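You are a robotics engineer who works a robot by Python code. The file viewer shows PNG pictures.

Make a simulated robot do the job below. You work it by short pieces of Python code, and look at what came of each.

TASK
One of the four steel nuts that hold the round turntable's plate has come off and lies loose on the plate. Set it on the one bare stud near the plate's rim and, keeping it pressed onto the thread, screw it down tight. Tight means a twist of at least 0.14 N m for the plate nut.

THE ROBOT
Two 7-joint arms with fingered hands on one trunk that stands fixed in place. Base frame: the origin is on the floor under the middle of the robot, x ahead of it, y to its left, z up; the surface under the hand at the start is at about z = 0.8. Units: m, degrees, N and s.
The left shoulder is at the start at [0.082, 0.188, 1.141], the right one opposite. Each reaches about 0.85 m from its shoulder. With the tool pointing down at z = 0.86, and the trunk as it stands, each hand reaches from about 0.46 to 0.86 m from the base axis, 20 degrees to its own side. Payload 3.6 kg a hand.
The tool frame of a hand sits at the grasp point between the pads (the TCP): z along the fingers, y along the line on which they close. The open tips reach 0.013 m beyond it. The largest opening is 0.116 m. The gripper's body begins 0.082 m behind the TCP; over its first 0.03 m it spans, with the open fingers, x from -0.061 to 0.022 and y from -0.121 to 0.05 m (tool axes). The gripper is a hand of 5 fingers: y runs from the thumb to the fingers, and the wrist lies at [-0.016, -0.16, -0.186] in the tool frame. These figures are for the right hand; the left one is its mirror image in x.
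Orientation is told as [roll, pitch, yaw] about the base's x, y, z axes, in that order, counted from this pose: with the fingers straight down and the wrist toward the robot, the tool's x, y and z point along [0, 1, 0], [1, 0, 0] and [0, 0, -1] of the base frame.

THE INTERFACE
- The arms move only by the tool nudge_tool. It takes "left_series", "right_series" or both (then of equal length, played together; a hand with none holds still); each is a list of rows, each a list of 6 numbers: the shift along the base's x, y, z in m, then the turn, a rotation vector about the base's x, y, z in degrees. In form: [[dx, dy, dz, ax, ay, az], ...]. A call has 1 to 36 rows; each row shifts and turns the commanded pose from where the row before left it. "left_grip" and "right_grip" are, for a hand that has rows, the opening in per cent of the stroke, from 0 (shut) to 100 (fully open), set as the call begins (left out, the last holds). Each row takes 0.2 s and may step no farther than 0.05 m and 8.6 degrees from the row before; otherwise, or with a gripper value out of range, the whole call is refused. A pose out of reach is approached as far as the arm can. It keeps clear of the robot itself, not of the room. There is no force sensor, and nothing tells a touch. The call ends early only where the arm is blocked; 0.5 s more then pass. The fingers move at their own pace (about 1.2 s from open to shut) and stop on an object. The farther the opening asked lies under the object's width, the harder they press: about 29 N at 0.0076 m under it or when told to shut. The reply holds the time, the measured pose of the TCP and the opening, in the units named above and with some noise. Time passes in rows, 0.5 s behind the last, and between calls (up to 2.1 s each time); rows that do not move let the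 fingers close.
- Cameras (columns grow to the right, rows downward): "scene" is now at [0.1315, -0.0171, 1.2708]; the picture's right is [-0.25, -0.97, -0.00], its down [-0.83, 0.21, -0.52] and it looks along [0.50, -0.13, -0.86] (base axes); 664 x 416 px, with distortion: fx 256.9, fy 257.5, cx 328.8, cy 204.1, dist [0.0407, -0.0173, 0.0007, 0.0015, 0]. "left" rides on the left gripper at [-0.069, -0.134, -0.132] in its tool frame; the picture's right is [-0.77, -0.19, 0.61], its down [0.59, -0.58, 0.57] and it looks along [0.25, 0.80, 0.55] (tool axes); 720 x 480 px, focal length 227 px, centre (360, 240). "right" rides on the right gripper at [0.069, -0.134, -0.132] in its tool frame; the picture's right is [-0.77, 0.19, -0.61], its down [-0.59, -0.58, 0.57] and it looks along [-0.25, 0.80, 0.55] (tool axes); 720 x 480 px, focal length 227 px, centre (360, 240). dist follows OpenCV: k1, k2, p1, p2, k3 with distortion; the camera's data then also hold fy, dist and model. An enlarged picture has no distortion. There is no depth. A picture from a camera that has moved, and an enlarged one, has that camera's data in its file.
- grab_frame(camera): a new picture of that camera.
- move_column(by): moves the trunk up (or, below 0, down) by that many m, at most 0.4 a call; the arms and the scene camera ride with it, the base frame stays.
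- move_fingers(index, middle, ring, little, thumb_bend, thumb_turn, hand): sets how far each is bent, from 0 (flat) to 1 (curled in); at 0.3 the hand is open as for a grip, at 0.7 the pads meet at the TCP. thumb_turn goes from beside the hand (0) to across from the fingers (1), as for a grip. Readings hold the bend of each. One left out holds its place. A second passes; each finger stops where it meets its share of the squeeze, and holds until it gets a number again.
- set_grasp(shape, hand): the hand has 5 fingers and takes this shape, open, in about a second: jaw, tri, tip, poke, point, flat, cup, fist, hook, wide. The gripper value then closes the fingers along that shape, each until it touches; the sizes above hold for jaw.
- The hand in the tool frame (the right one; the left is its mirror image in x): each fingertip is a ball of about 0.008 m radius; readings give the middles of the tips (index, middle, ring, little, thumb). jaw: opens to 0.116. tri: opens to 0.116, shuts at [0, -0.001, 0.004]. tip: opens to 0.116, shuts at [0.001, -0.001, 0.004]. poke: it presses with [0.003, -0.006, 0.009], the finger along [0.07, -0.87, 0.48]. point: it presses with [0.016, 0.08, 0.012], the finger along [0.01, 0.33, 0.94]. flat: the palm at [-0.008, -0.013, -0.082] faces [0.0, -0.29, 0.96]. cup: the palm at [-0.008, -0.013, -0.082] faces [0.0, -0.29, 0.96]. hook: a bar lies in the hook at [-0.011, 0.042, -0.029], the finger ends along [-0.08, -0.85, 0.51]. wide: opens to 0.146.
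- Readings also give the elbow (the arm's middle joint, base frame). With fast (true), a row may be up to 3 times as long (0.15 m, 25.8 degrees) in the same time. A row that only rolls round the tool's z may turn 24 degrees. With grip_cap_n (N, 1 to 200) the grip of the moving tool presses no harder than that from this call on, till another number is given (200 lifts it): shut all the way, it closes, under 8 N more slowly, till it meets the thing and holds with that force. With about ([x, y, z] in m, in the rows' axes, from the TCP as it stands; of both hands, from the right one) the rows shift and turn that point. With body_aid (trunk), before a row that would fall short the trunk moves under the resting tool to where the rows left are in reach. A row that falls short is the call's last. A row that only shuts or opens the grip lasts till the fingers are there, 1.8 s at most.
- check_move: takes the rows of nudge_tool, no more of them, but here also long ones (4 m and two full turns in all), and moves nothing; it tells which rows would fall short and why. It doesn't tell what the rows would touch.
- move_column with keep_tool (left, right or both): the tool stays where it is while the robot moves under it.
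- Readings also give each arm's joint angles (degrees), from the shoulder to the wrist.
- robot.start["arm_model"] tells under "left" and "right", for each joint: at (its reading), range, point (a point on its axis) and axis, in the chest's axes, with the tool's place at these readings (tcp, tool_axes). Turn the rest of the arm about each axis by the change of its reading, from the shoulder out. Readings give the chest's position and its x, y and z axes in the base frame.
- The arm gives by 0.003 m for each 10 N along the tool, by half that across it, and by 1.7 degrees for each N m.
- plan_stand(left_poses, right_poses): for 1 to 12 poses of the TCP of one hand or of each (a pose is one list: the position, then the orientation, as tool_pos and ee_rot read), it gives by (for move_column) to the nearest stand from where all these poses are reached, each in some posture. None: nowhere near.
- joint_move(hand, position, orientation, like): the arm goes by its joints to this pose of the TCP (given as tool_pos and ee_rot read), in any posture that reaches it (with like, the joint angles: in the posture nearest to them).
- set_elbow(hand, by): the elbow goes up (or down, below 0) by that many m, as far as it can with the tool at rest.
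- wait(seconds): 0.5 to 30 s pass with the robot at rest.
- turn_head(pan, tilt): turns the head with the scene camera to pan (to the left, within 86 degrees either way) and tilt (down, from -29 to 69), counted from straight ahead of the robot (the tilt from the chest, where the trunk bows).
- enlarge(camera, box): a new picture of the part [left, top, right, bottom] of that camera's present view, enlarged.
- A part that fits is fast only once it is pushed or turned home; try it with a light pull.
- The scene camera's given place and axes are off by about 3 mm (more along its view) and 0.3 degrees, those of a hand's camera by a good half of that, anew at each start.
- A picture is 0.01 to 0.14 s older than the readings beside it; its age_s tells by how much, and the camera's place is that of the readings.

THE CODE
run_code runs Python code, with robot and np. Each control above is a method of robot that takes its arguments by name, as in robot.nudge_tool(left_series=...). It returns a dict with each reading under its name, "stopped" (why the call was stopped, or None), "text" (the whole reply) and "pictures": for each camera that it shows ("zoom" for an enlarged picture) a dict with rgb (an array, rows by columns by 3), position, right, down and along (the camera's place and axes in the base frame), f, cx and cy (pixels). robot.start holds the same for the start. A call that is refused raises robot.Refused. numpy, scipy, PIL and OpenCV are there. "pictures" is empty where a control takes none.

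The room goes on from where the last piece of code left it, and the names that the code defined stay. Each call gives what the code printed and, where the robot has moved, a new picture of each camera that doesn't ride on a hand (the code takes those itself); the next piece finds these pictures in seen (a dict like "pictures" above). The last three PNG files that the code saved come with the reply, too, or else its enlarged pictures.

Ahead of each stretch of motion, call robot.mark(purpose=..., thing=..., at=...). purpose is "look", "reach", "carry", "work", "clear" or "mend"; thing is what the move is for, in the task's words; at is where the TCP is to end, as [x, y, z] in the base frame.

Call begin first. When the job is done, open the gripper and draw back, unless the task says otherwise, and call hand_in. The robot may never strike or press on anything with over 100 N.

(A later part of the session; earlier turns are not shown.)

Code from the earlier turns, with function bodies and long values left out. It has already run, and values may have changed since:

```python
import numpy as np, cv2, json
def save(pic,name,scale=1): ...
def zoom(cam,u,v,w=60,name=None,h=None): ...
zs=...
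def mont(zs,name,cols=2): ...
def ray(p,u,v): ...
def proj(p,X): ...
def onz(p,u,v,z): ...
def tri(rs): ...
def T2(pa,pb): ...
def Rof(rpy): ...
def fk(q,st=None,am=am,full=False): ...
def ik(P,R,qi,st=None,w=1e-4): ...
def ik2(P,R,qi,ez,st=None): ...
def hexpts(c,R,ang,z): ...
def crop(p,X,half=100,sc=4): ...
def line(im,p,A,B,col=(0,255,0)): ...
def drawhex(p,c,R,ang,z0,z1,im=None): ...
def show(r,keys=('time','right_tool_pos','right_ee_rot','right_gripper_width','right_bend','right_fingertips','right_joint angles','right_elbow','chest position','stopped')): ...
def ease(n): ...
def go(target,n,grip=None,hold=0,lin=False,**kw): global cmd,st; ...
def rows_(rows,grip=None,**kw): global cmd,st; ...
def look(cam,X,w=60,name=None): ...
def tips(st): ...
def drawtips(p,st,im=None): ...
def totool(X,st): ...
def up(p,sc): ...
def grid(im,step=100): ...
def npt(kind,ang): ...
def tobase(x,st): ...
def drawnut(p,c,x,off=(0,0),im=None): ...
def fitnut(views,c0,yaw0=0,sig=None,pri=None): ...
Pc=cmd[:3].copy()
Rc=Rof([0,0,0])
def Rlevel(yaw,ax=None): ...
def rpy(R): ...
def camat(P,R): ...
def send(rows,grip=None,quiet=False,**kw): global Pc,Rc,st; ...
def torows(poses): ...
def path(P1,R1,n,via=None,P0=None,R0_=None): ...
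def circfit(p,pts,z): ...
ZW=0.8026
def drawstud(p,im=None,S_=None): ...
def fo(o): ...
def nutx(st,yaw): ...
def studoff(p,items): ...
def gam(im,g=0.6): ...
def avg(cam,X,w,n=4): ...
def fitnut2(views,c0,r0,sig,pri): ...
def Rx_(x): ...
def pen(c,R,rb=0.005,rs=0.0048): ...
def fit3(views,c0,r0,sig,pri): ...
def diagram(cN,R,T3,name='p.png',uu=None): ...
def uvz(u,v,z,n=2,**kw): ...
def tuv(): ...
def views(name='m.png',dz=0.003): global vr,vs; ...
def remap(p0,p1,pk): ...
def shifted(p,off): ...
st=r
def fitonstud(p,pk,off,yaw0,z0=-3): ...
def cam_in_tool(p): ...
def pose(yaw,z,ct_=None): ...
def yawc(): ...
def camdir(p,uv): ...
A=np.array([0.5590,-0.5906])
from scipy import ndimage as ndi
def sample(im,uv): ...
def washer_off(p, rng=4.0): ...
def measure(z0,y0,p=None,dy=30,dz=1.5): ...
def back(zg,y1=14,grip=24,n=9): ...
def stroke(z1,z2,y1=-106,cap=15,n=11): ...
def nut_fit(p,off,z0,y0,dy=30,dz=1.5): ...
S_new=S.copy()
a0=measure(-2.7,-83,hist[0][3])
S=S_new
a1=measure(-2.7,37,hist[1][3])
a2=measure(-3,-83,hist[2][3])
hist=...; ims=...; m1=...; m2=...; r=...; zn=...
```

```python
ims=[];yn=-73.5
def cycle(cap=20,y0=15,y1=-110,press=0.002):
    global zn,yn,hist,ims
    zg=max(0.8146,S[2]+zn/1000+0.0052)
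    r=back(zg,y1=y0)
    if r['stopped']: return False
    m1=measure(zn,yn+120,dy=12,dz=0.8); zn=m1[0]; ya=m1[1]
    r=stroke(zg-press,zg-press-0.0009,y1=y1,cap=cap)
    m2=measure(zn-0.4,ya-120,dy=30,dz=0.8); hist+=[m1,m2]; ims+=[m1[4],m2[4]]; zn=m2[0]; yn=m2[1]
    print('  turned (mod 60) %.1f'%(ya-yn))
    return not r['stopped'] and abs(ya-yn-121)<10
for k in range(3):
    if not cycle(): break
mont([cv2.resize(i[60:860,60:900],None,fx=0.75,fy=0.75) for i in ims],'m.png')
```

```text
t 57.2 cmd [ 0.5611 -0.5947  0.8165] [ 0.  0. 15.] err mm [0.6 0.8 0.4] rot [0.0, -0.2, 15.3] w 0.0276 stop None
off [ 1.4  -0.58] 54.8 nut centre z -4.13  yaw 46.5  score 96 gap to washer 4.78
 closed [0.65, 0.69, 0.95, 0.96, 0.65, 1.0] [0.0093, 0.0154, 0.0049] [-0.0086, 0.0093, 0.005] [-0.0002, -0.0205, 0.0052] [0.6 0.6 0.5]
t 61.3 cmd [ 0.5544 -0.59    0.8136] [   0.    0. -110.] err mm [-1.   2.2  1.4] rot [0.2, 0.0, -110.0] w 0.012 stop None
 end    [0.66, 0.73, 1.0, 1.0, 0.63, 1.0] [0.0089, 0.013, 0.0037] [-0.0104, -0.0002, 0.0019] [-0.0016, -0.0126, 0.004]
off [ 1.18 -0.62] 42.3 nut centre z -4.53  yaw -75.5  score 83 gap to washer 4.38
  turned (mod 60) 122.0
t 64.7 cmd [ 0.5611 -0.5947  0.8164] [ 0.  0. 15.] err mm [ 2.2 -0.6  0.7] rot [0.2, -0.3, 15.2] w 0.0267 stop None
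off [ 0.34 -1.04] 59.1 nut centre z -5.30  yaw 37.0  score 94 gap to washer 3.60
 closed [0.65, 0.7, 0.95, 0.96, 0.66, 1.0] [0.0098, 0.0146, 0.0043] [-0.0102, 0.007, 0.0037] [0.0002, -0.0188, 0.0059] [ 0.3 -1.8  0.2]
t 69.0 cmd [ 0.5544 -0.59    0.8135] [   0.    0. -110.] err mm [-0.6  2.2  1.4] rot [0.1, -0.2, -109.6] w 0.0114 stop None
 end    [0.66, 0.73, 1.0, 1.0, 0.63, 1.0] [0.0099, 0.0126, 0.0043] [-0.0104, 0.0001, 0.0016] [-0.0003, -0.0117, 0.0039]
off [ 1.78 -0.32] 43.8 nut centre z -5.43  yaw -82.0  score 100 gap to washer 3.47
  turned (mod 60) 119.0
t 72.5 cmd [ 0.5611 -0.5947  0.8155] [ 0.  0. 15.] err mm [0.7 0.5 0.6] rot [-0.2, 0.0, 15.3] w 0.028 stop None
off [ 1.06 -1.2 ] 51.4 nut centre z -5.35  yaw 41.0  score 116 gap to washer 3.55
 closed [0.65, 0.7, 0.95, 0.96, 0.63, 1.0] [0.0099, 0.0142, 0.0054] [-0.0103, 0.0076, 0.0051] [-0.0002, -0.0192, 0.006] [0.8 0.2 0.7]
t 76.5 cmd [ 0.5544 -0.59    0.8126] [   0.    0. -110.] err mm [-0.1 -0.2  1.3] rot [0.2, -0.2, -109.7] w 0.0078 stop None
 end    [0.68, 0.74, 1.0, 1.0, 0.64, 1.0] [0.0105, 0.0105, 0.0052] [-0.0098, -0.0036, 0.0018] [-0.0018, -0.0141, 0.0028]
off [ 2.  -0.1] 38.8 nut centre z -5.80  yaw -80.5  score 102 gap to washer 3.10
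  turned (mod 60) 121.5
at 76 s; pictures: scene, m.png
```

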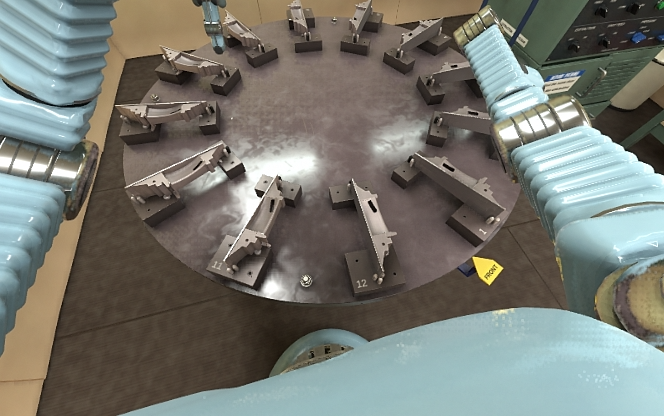

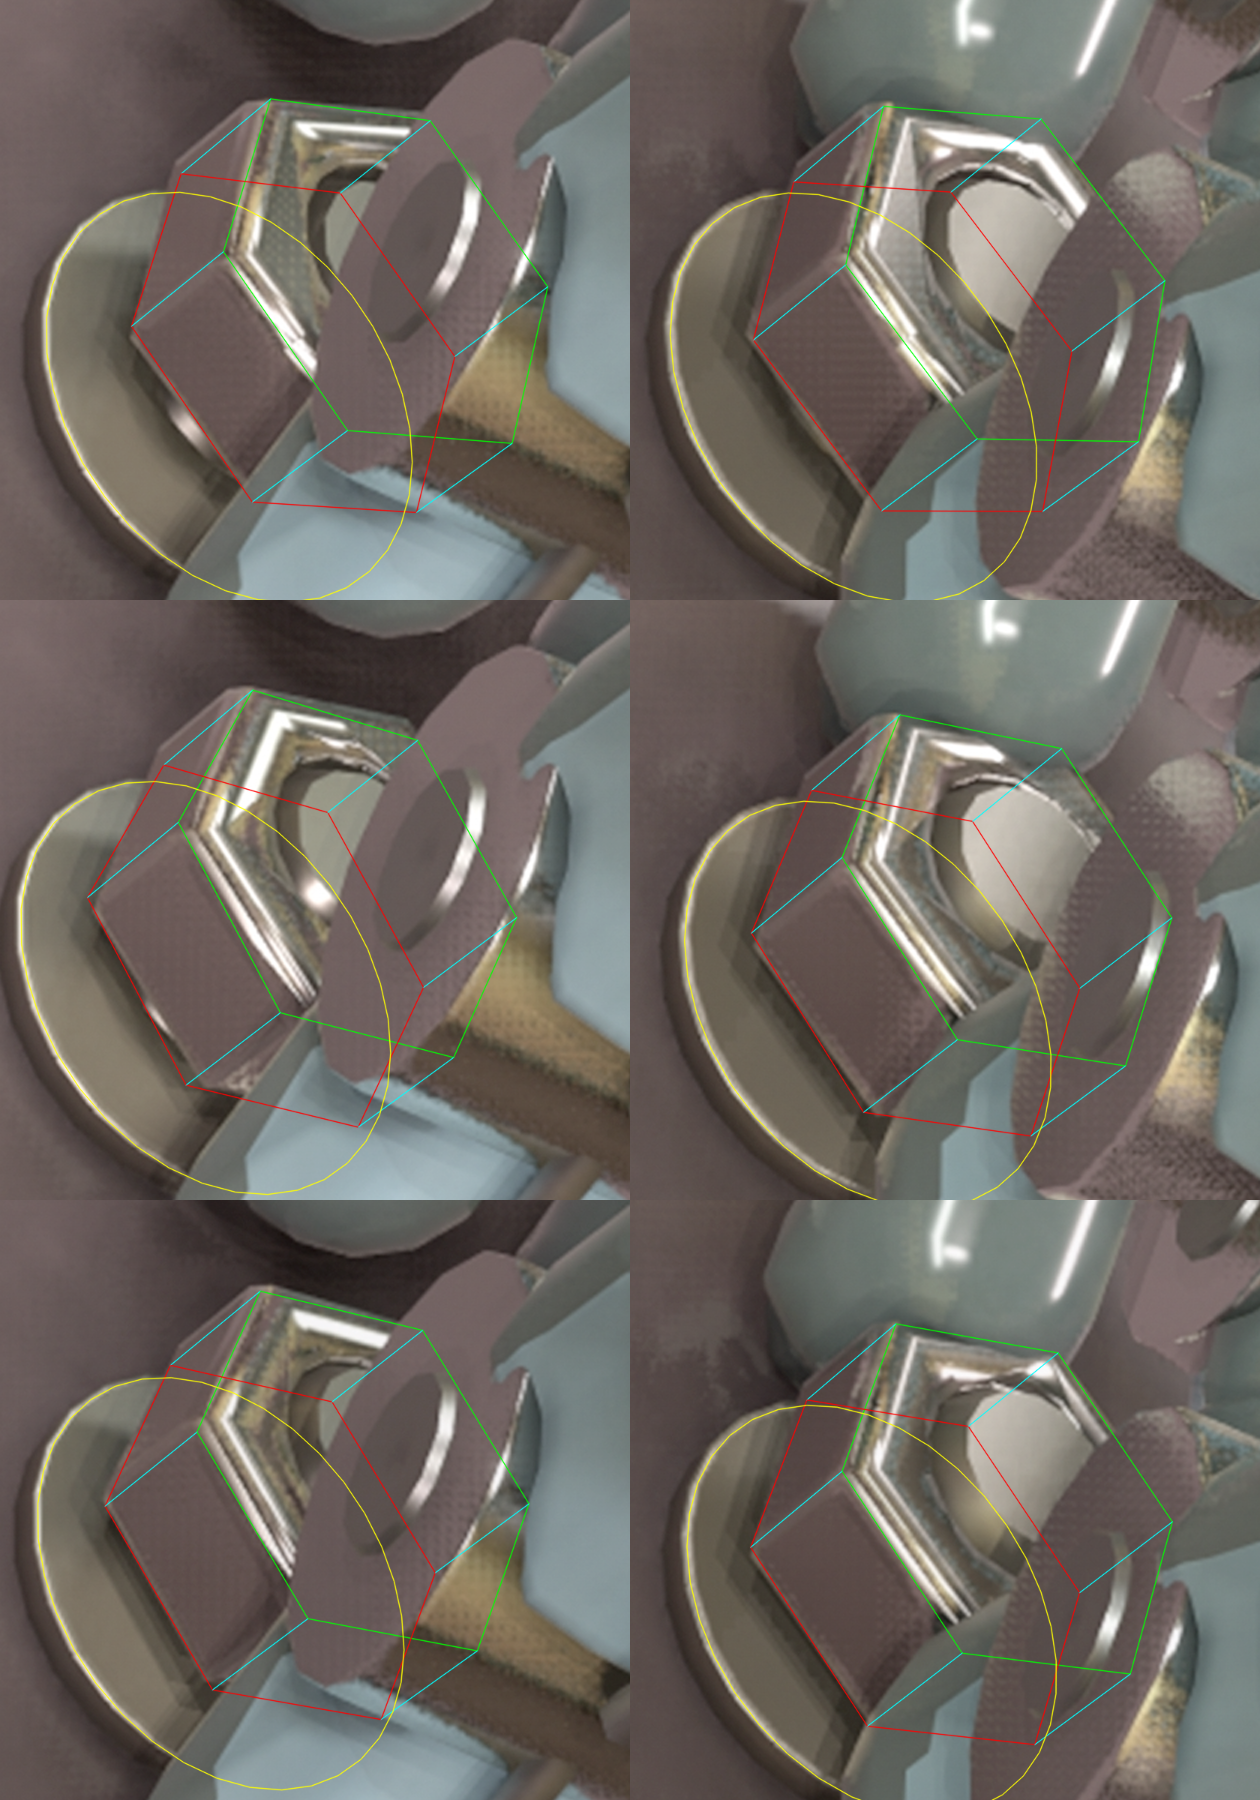

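```python
def table_check():
    out=[]
    for z0,(u,v) in ((zs[1],(305,281)),(zs[2],(155,97))):
        z=zoom('scene',u,v,60)
        A_=cv2.cvtColor(z0['rgb'].astype(np.uint8),cv2.COLOR_RGB2GRAY);B_=cv2.cvtColor(z['rgb'].astype(np.uint8),cv2.COLOR_RGB2GRAY)
        res=cv2.matchTemplate(B_,A_[130:290,260:420],cv2.TM_CCOEFF_NORMED); _,mx,_,loc=cv2.minMaxLoc(res)
        out.append((np.round((onz(z,loc[0]+80,loc[1]+80,0.81)-onz(z0,340,210,0.81))*1000,1),round(mx,2)))
    print('table nuts moved (mm)',out)
table_check()
ims=[]
for k in range(3):
    if not cycle(): break
table_check()
mont([cv2.resize(i[60:860,60:900],None,fx=0.75,fy=0.75) for i in ims],'m.png')
```

```text
table nuts moved (mm) [(array([-0.1,  0.1,  0. ]), 0.98), (array([-0. , -0.2,  0. ]), 0.98)]
t 79.9 cmd [ 0.5611 -0.5947  0.8151] [ 0.  0. 15.] err mm [-0.6  0.6  2. ] rot [0.1, -0.3, 15.4] w 0.0279 stop None
off [ 1.7  -1.78] 51.8 nut centre z -5.63  yaw 41.0  score 124 gap to washer 3.27
 closed [0.66, 0.7, 0.95, 0.96, 0.66, 1.0] [0.0099, 0.0131, 0.0053] [-0.009, 0.006, 0.0037] [-0.0004, -0.0178, 0.0044] [-0.1  0.2  1.9]
t 84.1 cmd [ 0.5544 -0.59    0.8122] [   0.    0. -110.] err mm [-0.3 -0.3  1.5] rot [0.3, -0.3, -109.6] w 0.0053 stop None
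 end    [0.68, 0.74, 1.0, 1.0, 0.65, 1.0] [0.009, 0.0106, 0.0042] [-0.0099, -0.0027, 0.0021] [-0.0022, -0.0146, 0.003]
off [1.3  0.68] 44.9 nut centre z -6.05  yaw -81.0  score 96 gap to washer 2.85
  turned (mod 60) 122.0
t 87.6 cmd [ 0.5611 -0.5947  0.8148] [ 0.  0. 15.] err mm [-1.3 -0.3  0.1] rot [0.2, 0.2, 15.2] w 0.028 stop None
off [ 2.68 -0.94] 57.8 nut centre z -6.30  yaw 43.5  score 116 gap to washer 2.60
 closed [0.65, 0.7, 0.95, 0.96, 0.66, 1.0] [0.0093, 0.0137, 0.005] [-0.0103, 0.006, 0.0046] [-0.0002, -0.0198, 0.0054] [-1.  -0.5  0. ]
t 91.9 cmd [ 0.5544 -0.59    0.8119] [   0.    0. -110.] err mm [-0.3  0.8  3. ] rot [0.1, -0.1, -109.9] w 0.0022 stop None
 end    [0.66, 0.73, 1.0, 1.0, 0.69, 1.0] [0.0092, 0.0139, 0.0039] [-0.0099, -0.0011, 0.0017] [-0.0022, -0.0117, 0.0045]
off [0.78 0.32] 44.5 nut centre z -6.75  yaw -79.0  score 108 gap to washer 2.15
  turned (mod 60) 122.5
t 95.3 cmd [ 0.5611 -0.5947  0.8146] [ 0.  0. 15.] err mm [ 0.5 -0.7  0.9] rot [-0.1, 0.2, 15.4] w 0.0279 stop None
off [ 2.24 -0.58] 51.8 nut centre z -6.78  yaw 40.5  score 114 gap to washer 2.12
 closed [0.65, 0.7, 0.95, 0.96, 0.66, 1.0] [0.0107, 0.0148, 0.0047] [-0.0089, 0.0064, 0.0044] [0.0008, -0.0174, 0.0048] [ 0.8 -1.2  0.7]
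t 100.0 cmd [ 0.5544 -0.59    0.8117] [   0.    0. -110.] err mm [-0.4  2.4  2.3] rot [0.0, 0.2, -109.8] w 0.0109 stop None
 end    [0.66, 0.73, 1.0, 1.0, 0.63, 1.0] [0.0096, 0.0126, 0.0044] [-0.0096, 0.0002, 0.0019] [-0.001, -0.0114, 0.0042]
off [ 2.34 -1.1 ] 41.8 nut centre z -7.13  yaw -81.5  score 107 gap to washer 1.77
  turned (mod 60) 122.0
table nuts moved (mm) [(array([ 0.1, -0.2,  0. ]), 0.98), (array([-0.1, -0.2,  0. ]), 0.99)]
at 100 s; pictures: scene, m.png
```

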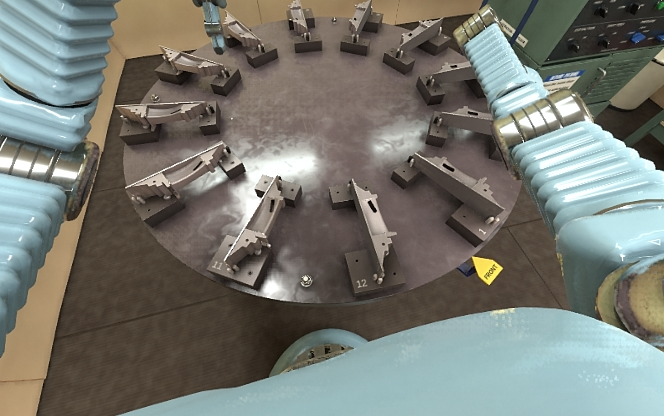

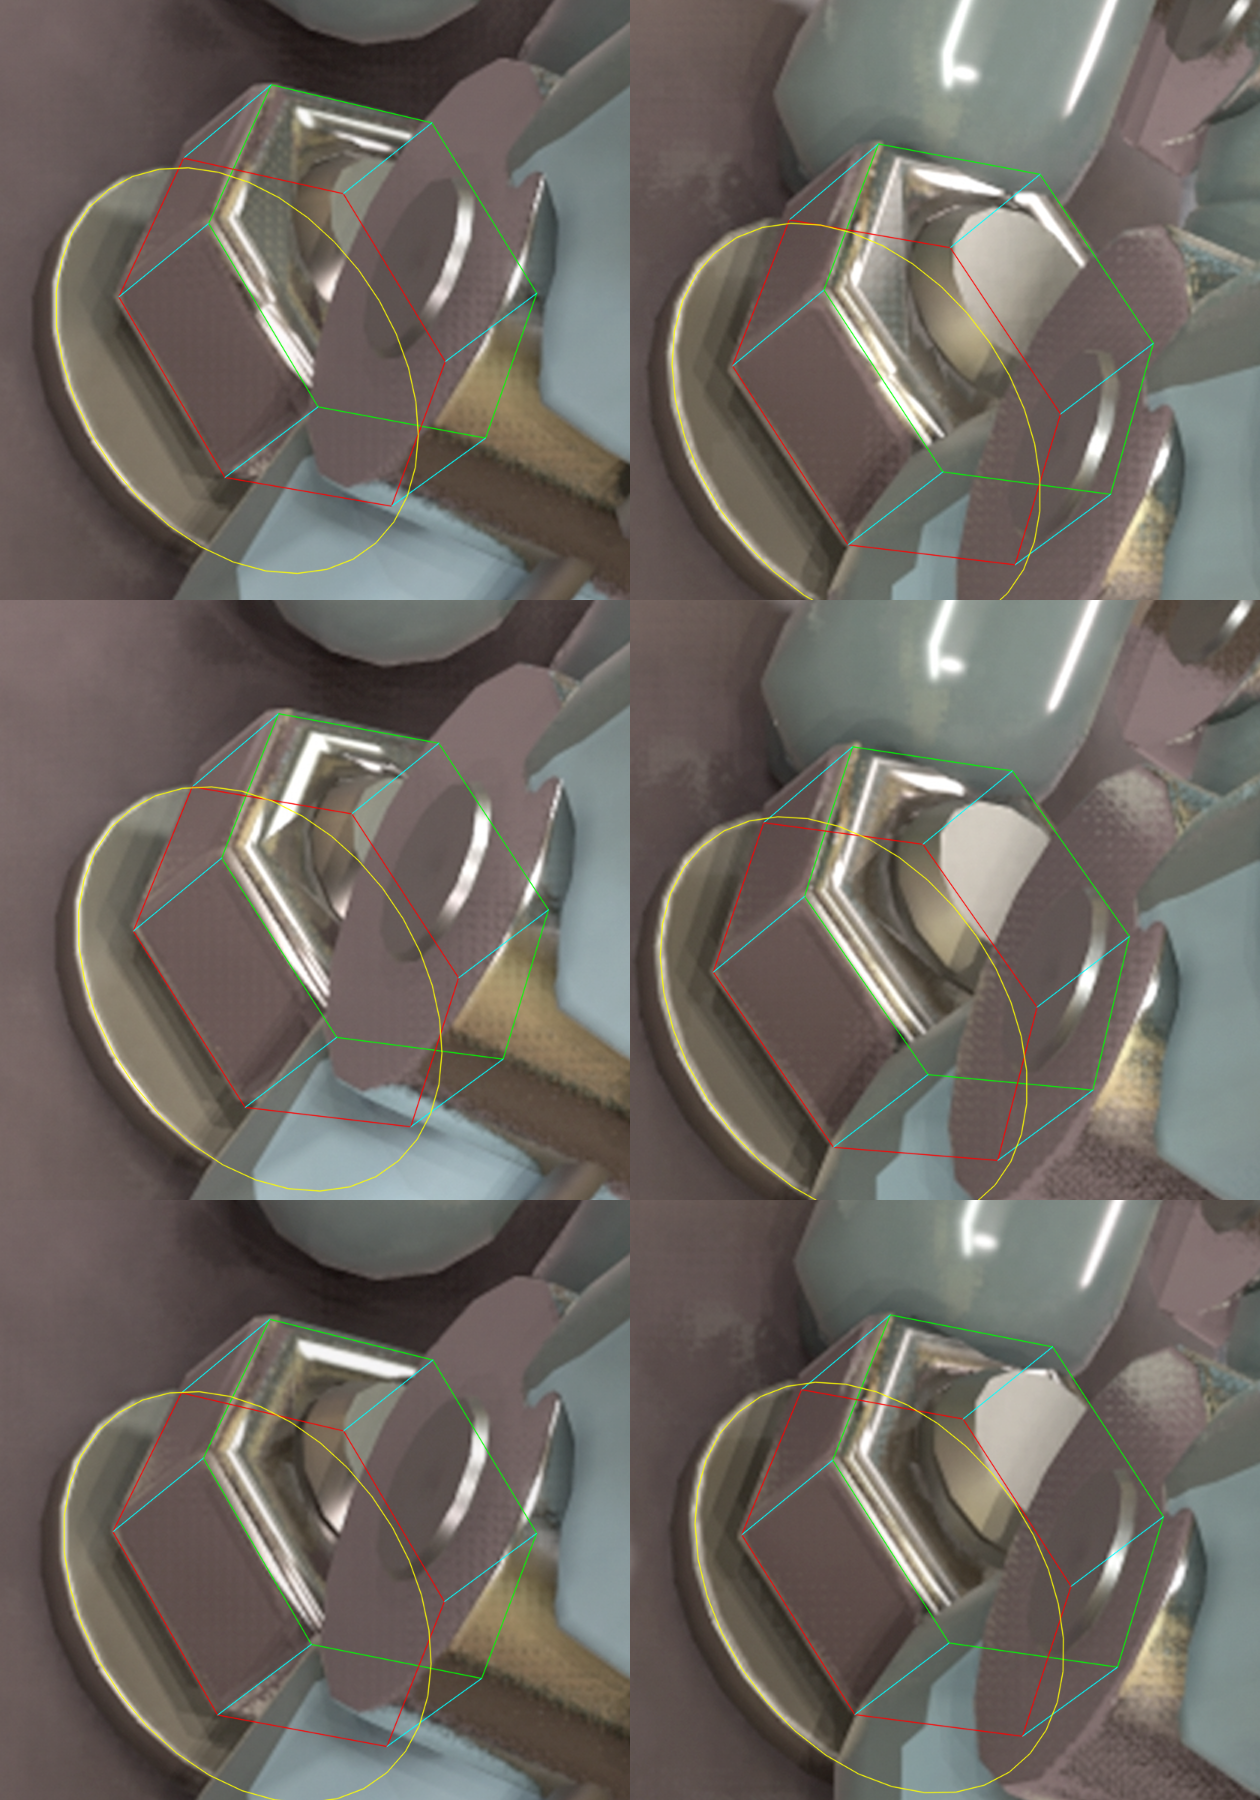

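```python
ims=[]
for k in range(2):
    if not cycle(): break
mont([cv2.resize(i[60:860,60:900],None,fx=0.9,fy=0.9) for i in ims],'m.png')
```

```text
t 103.4 cmd [ 0.5611 -0.5947  0.8146] [ 0.  0. 15.] err mm [ 0.3 -0.7 -0.1] rot [-0.2, -0.1, 15.1] w 0.0266 stop None
off [1.2  0.18] 56.9 nut centre z -7.08  yaw 39.0  score 127 gap to washer 1.82
 closed [0.66, 0.72, 1.0, 1.0, 0.65, 1.0] [0.0102, 0.0121, 0.0044] [-0.0104, -0.0005, 0.0028] [0.0003, -0.0123, 0.0031] [-0.6 -2.8  0. ]
t 108.3 cmd [ 0.5544 -0.59    0.8117] [   0.    0. -110.] err mm [-2.1 -0.1  2.5] rot [0.3, 0.0, -109.8] w 0.0033 stop None
 end    [0.68, 0.74, 1.0, 1.0, 0.64, 1.0] [0.0117, 0.0112, 0.0039] [-0.0094, -0.0026, 0.0017] [-0.0022, -0.0133, 0.003]
off [1.3  0.94] 43.3 nut centre z -7.28  yaw -76.0  score 98 gap to washer 1.62
  turned (mod 60) 115.0
t 111.7 cmd [ 0.5611 -0.5947  0.8146] [ 0.  0. 15.] err mm [-0.5 -1.2  1.7] rot [-0.1, 0.0, 15.4] w 0.0282 stop None
off [ 1.64 -0.92] 51.7 nut centre z -7.65  yaw 40.5  score 116 gap to washer 1.25
 closed [0.65, 0.7, 0.95, 0.96, 0.63, 1.0] [0.009, 0.0148, 0.0039] [-0.0093, 0.0064, 0.0037] [0.0002, -0.0186, 0.0046] [-1.3 -2.   0.1]
t 115.9 cmd [ 0.5544 -0.59    0.8117] [   0.    0. -110.] err mm [-2.  -1.4  8.4] rot [0.2, -0.2, -109.6] w 0.0046 stop None
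 end    [0.7, 0.73, 1.0, 1.0, 0.65, 1.0] [0.0099, 0.0078, 0.0039] [-0.0104, 0.0002, 0.0021] [-0.0008, -0.0091, 0.001]
off [0.92 0.44] 41.3 nut centre z -7.95  yaw -75.0  score 71 gap to washer 0.95
  turned (mod 60) 115.5
at 116 s; pictures: scene, m.png
```

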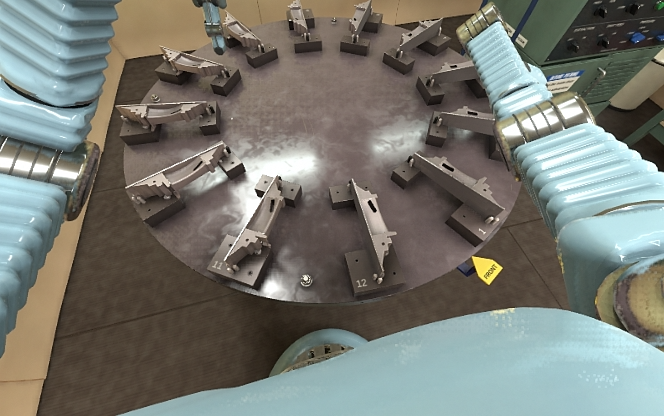

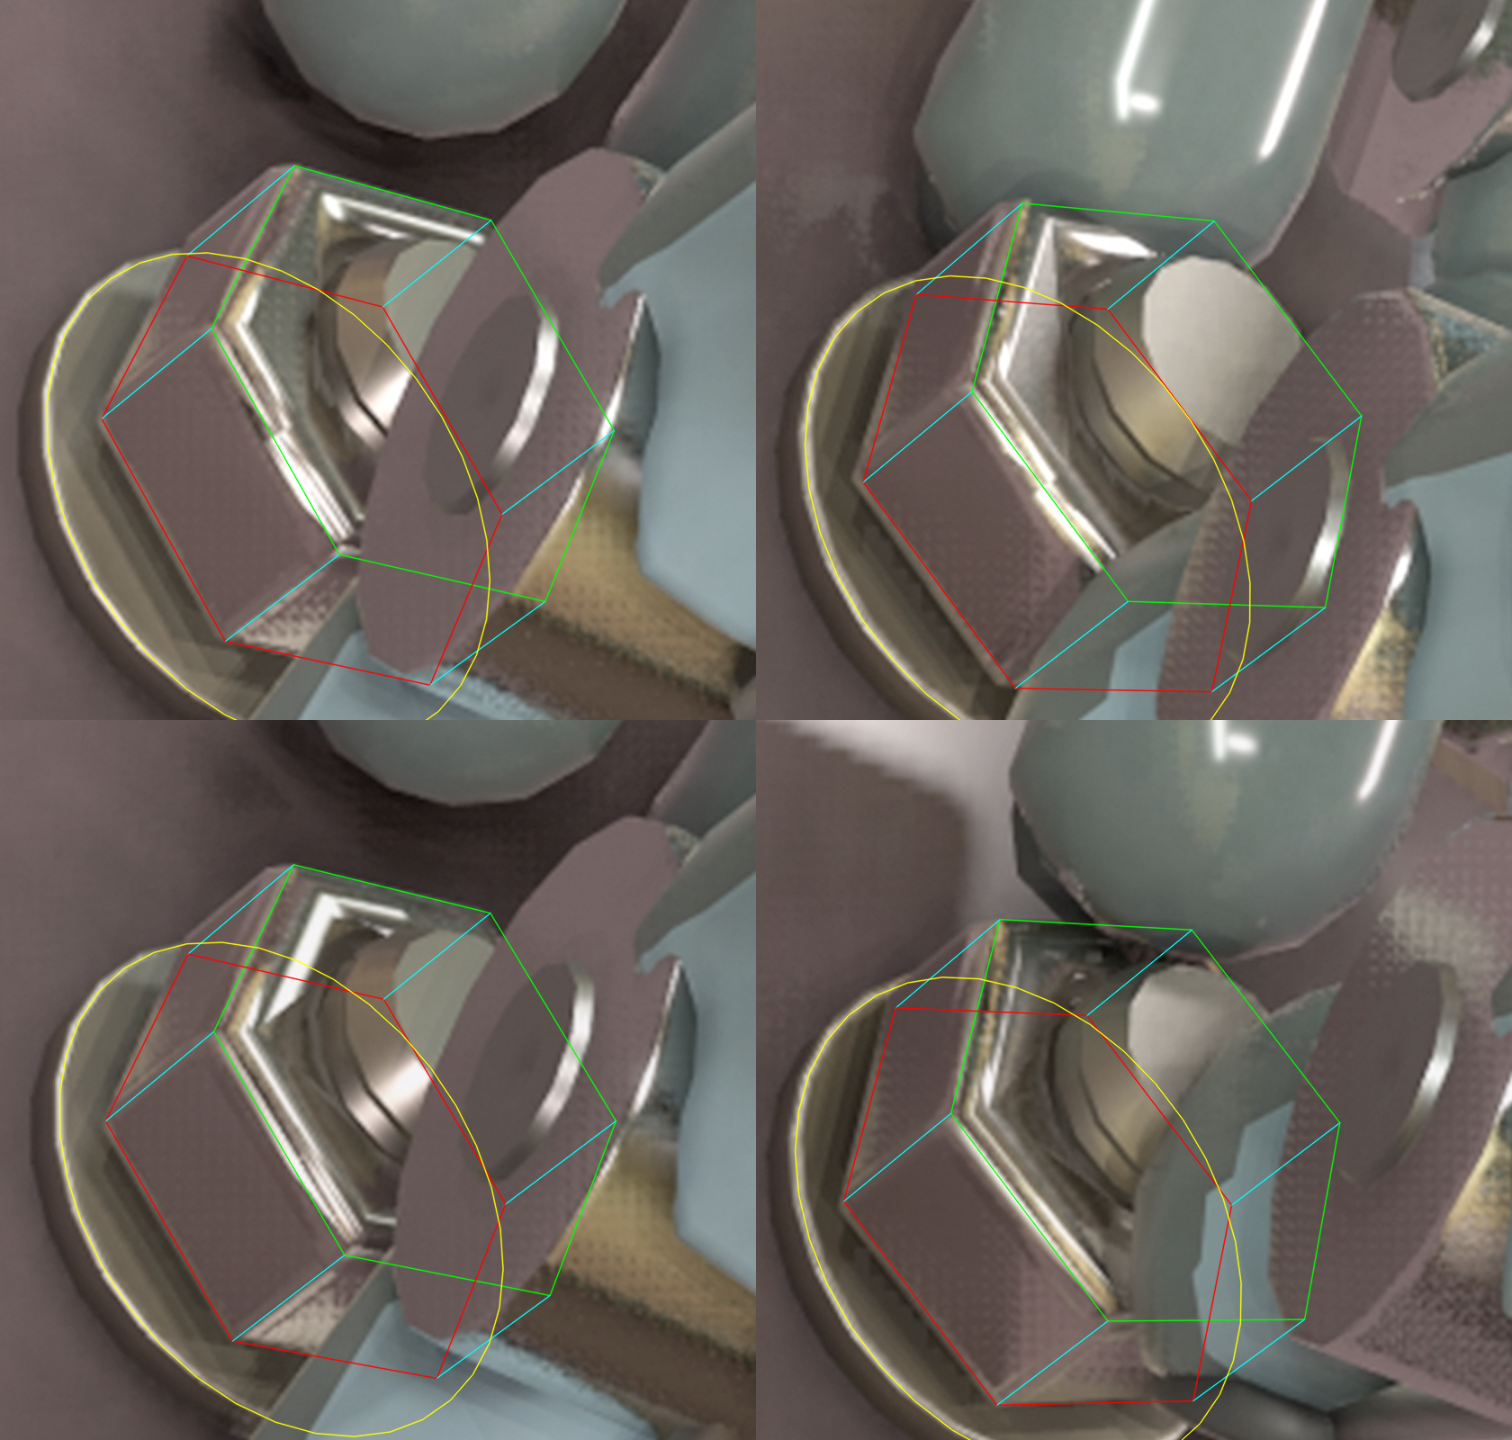

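```python
y0=yawc()
r=send(torows([pose(y0,0.816),pose(y0,0.8185)]))
r=back(0.8146,y1=15)
m1=measure(-8.0,45,dy=15,dz=1.0); hist.append(m1)
# the open views of the last strokes, side by side
opens=[h for h in hist if h[1]>0]
mont([cv2.resize(gam(h[3]['rgb'],0.8)[100:860,60:820],None,fx=0.85,fy=0.85) for h in opens[-6:]],'m.png',3)
```

```text
t 116.4 cmd [ 0.5544 -0.59    0.8185] [   0.    0. -110.] err mm [-2.2 -1.3  2.1] rot [0.0, -0.2, -109.7] w 0.0078 stop None
t 119.6 cmd [ 0.5611 -0.5947  0.8146] [ 0.  0. 15.] err mm [-1.9 -2.3  0. ] rot [-0.2, -0.2, 15.1] w 0.0276 stop None
off [1.86 0.18] 56.3 nut centre z -8.03  yaw 45.5  score 108 gap to washer 0.88
at 120 s; pictures: scene, m.png
```

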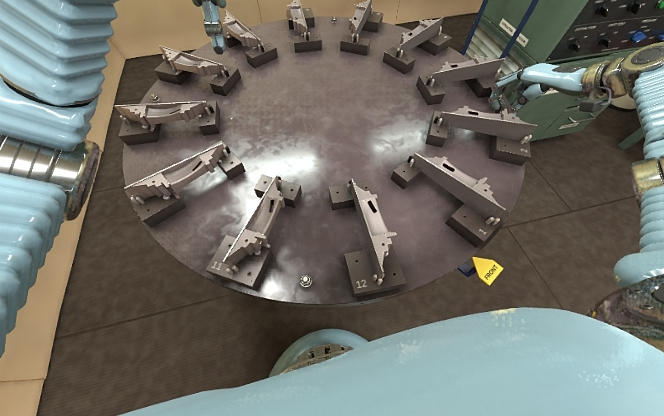

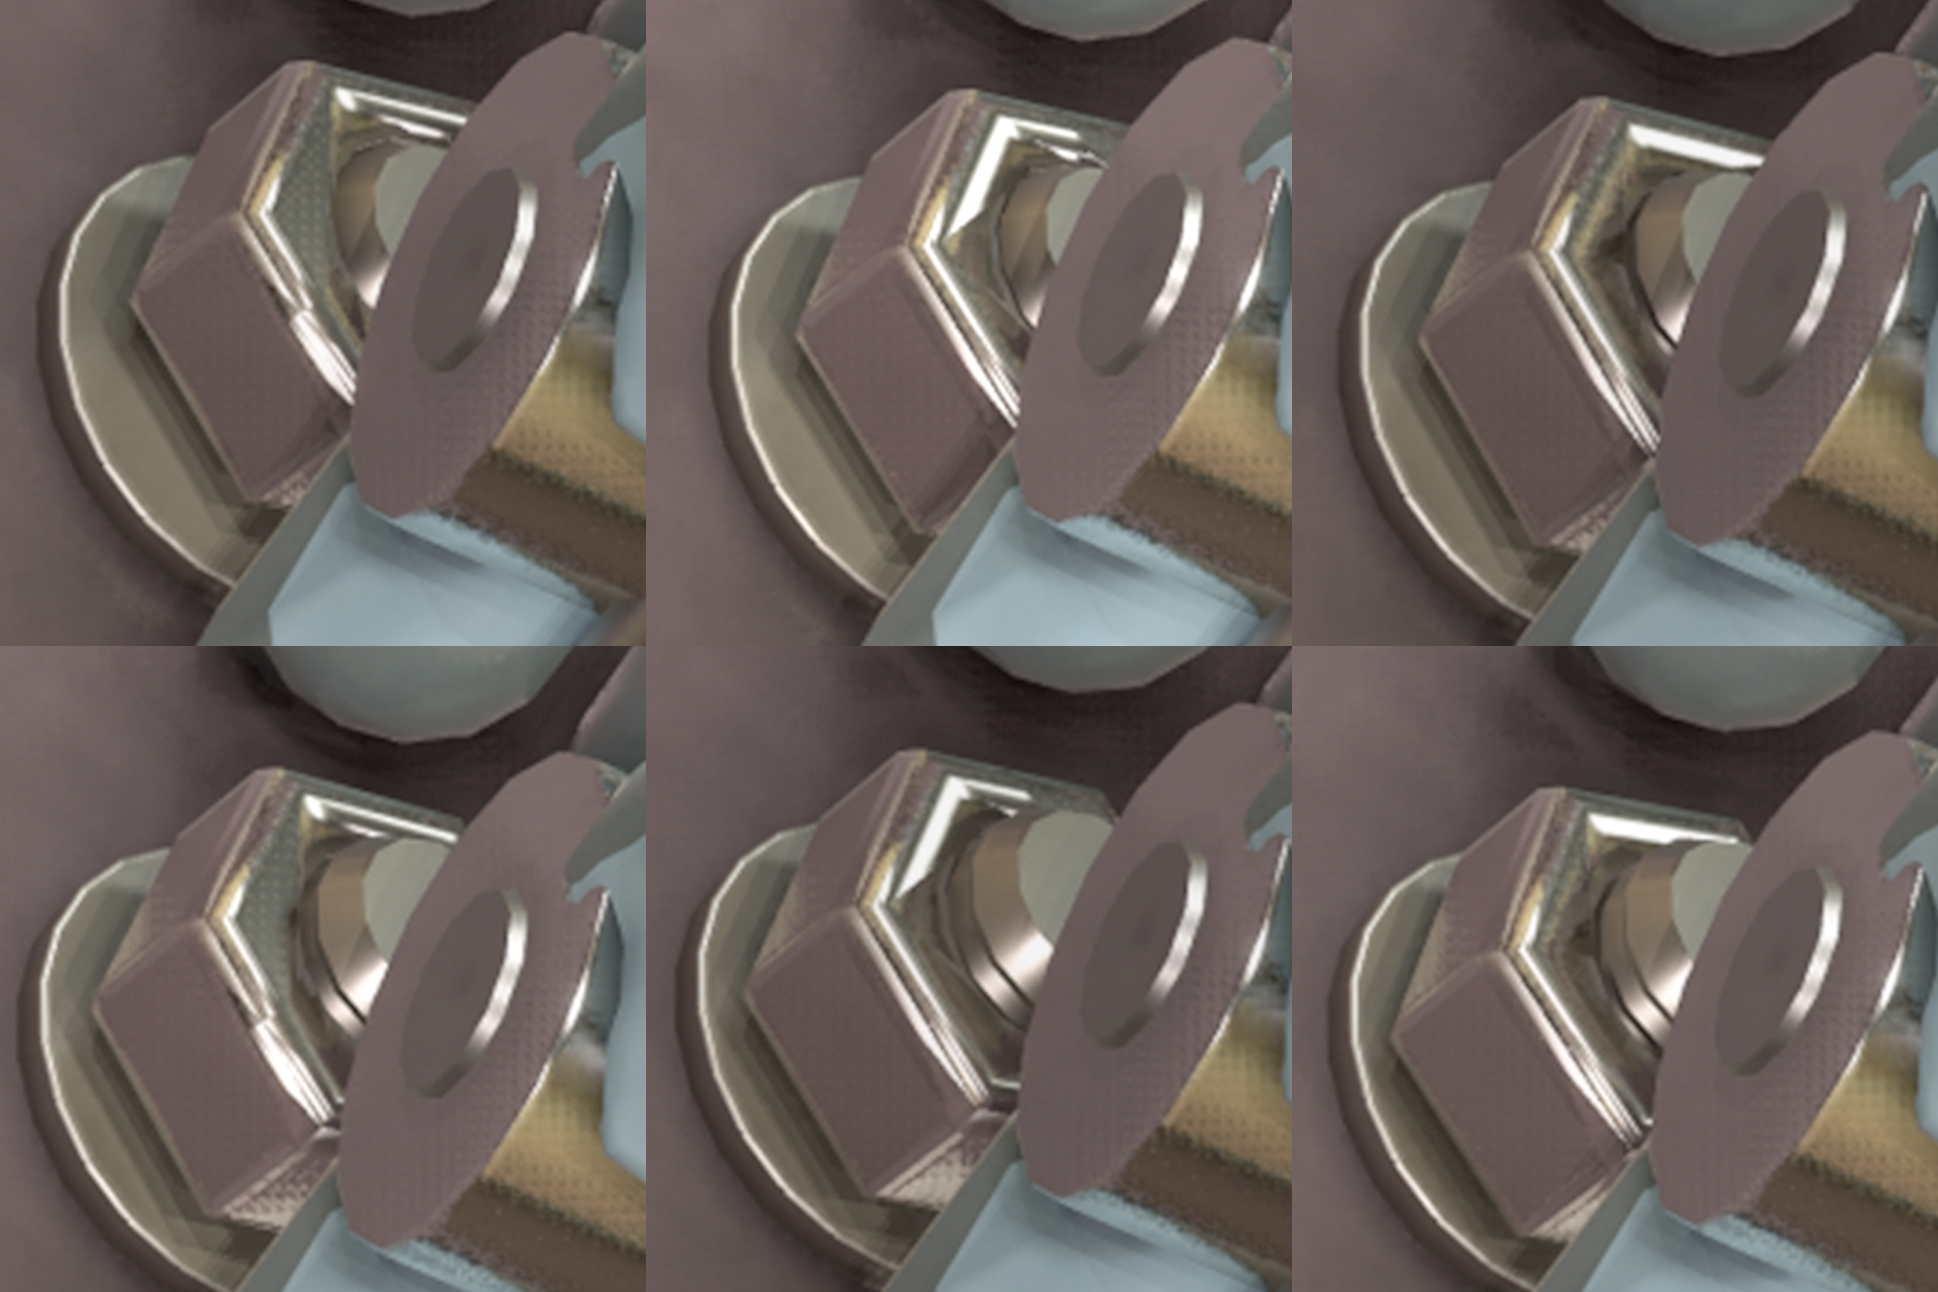

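```python
for h in hist[1:]:
    p=h[3]; uvw=proj(shifted(p,h[2]),np.array([S[0],S[1],ZW]))[0]
    print('open' if h[1]>0 else 'end ', round(h[0],2), h[1], np.round(onz(cam_in_tool(p),*uvw,0.8146-ZW)*1000,1))
print(st['right_fingertips'])
a_=look('right',S+[0,0,-0.004],110); b_=look('scene',S+[0,0,0.0],44)
mont([gam(up(a_,1.3)['rgb'],0.8),gam(up(b_,1.5)['rgb'],0.8)],'m.png')
```

```text
open -4.3 38.0 [ 4.5 -3.3 12. ]
end  -3.82 -77.0 [ 4.9 -2.5 12. ]
open -3.65 39.5 [ 4.6 -3.3 12. ]
end  -4.0 -76.5 [ 4.4 -1.6 12. ]
open -3.98 43.5 [ 5.6 -3.6 12. ]
end  -4.43 -73.5 [ 4.2 -1.3 12. ]
open -4.13 46.5 [ 4.4 -2.9 12. ]
end  -4.53 -75.5 [ 3.9  0.3 12. ]
open -5.3 37.0 [ 5.6 -3.8 12. ]
end  -5.43 -82.0 [ 4.8 -0.9 12. ]
open -5.35 41.0 [ 4.  -1.1 12. ]
end  -5.8 -80.5 [ 3.6 -0.4 12. ]
open -5.63 41.0 [ 4.1 -1.3 12. ]
end  -6.05 -81.0 [ 3.6 -1.4 12. ]
open -6.3 43.5 [ 4.  -1.1 12. ]
end  -6.75 -79.0 [ 3.6  1.3 12. ]
open -6.78 40.5 [ 4.2 -0.9 12. ]
end  -7.13 -81.5 [ 4.2  1.7 12. ]
open -7.08 39.0 [ 4.4 -0.4 12. ]
end  -7.28 -76.0 [ 4.3 -0.2 12. ]
open -7.65 40.5 [ 5.  -1.2 12. ]
end  -7.95 -75.0 [ 6.5 -7.8 12. ]
open -8.02 45.5 [ 4.7 -0.4 12. ]
[[0.0096, 0.0224, 0.0039], [-0.0092, 0.0224, 0.0046], [-0.0258, -0.0267, -0.0511], [-0.037, -0.0293, -0.0598], [-0.0004, -0.0221, 0.0037]]
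at 120 s; pictures: m.png
```

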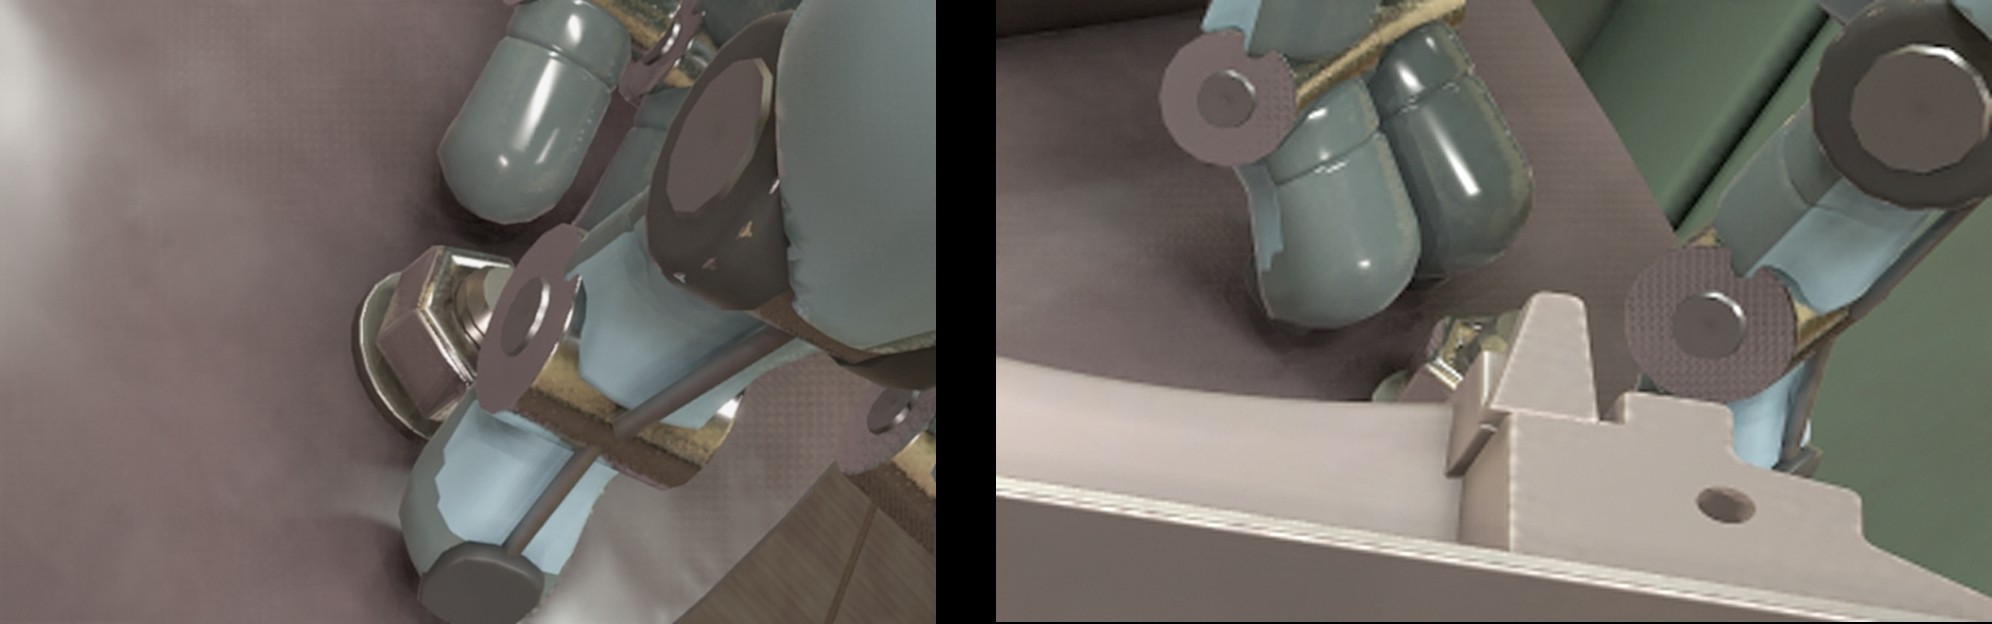

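```python
def seg(y1,z,n=5,**kw):
    y0=yawc();z0=Pc[2]
    poses=([pose(y0,z)] if abs(z-z0)>3e-4 else [])+[pose(y0+(y1-y0)*s,z) for s in np.cumsum(ease(n))]
    r=send(torows(poses),**kw); print('   ',r['right_bend'],r['right_fingertips'][0],r['right_fingertips'][1],r['right_fingertips'][4]); return r
def intool(m):
    p=m[3]; uvw=proj(shifted(p,m[2]),np.array([S[0],S[1],ZW]))[0]; return np.round(onz(cam_in_tool(p),*uvw,0.8146-ZW)*1000,1)
robot.mark(purpose='work',thing='plate nut',at=[float(A[0]),float(A[1]),0.813])
r=send(torows([pose(15,0.8128)]),quiet=True)
r=send([[0]*6],grip=0,grip_cap_n=20); print(r['right_bend'],r['right_fingertips'])
ims=[];yn=45.5;zn=-8.0
m=measure(zn,yn,dy=15,dz=0.7); print(intool(m)); ims.append(m[4]); yn=m[1]
for y1 in (-27,-69,-110):
    dy_=y1-yawc(); r=seg(y1,0.8105)
    m=measure(zn-0.2,yn+dy_+15,dy=28,dz=0.7); ims.append(m[4]); hist.append(m); print('  nut turned %.1f of %.1f'%(m[1]-yn,dy_),intool(m))
    lag=m[1]-yn-dy_; yn=m[1]; zn=m[0]
    if lag>10 or r['right_tool_pos'][2]>0.8175 or r['stopped']: break
mont([cv2.resize(i[60:860,60:900],None,fx=0.9,fy=0.9) for i in ims],'m.png')
```

```text
t 121.1 cmd [ 0.5611 -0.5947  0.8128] [ 0.  0. 15.] err mm [-1.4 -1.5  1.2] rot [-0.1, -0.2, 15.0] w 0.016 stop None
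[0.64, 0.68, 0.95, 0.96, 0.64, 1.0] [[0.0092, 0.0162, 0.0049], [-0.009, 0.0102, 0.0052], [-0.0258, -0.0267, -0.0511], [-0.037, -0.0293, -0.0598], [-0.0001, -0.0155, 0.0045]]
off [ 1.22 -1.42] 55.6 nut centre z -8.07  yaw 42.5  score 107 gap to washer 0.83
[ 4.4  1.3 12. ]
t 122.8 cmd [ 0.5578 -0.5951  0.8105] [  0.   0. -27.] err mm [-2.9 -6.1  1.4] rot [-0.2, -0.4, -27.1] w 0.0063 stop None
    [0.67, 0.73, 1.0, 1.0, 0.65, 1.0] [0.0112, 0.0117, 0.0039] [-0.0115, -0.0029, 0.002] [-0.001, -0.0103, 0.0017]
off [ 0.66 -1.52] 44.6 nut centre z -7.92  yaw 30.5  score 107 gap to washer 0.98
  nut turned -12.0 of -42.0 [ 8.2  0.9 12. ]
at 123 s; pictures: scene, m.png
```

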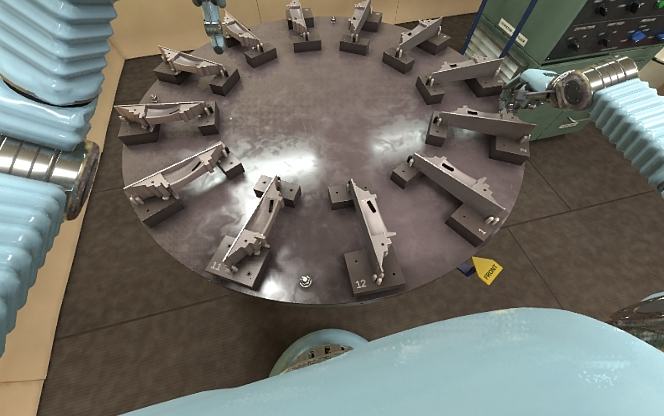

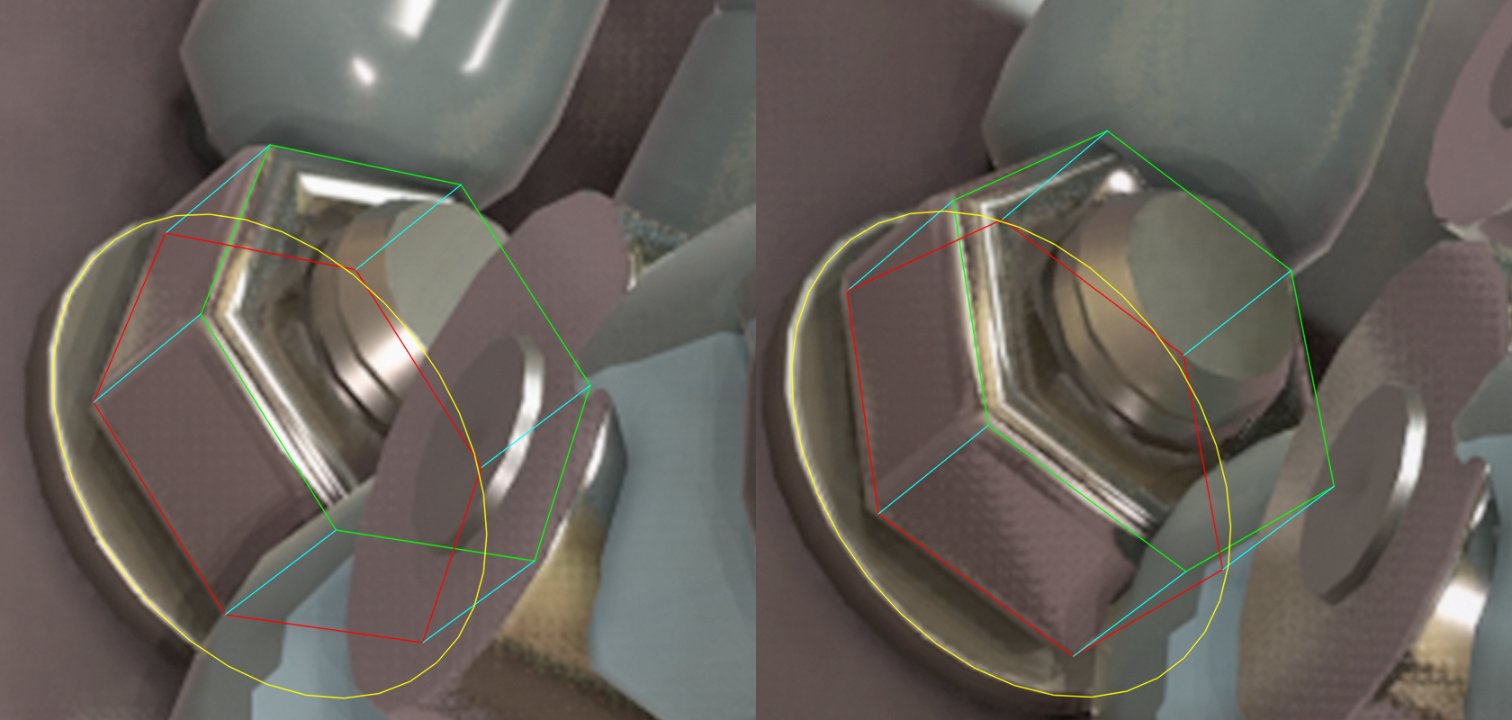

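```python
def snap():
    g=robot.grab_frame(camera='right')['pictures']['right']
    tiles=[robot.enlarge(camera='right',box=b_)['pictures']['zoom'] for b_ in ([0,0,360,240],[360,0,720,240],[0,240,360,480],[300,240,660,480])]
    return dict(g=g,tiles=tiles,w=crop(look('right',S+[0,0,-0.003],56),S+[0,0.0,-0.004],240,2),P=Pc.copy(),R=Rc.copy(),st={k:v for k,v in st.items() if k!='pictures'})
sn_l0=snap()
r=send(torows([pose(-27,0.8146)])+[[0]*6],grip=24)
sn_f0=snap()
m=measure(-8.1,30,sn_f0['w'],dy=15,dz=0.7); print(intool(m)); hist.append(m)
mont([m[4],gam(sn_f0['w']['rgb'],0.8)],'m.png'); save(sn_f0['g'],'r.png',2)
```

```text
t 123.8 cmd [ 0.5578 -0.5951  0.8146] [  0.   0. -27.] err mm [0.1 0.4 2. ] rot [-0.2, -0.2, -26.8] w 0.0238 stop None
off [ 1.2  -1.44] 50.7 nut centre z -7.90  yaw 31.0  score 110 gap to washer 1.00
[ 4.9 -2.2 12. ]
at 124 s; pictures: scene, m.png, r.png
```

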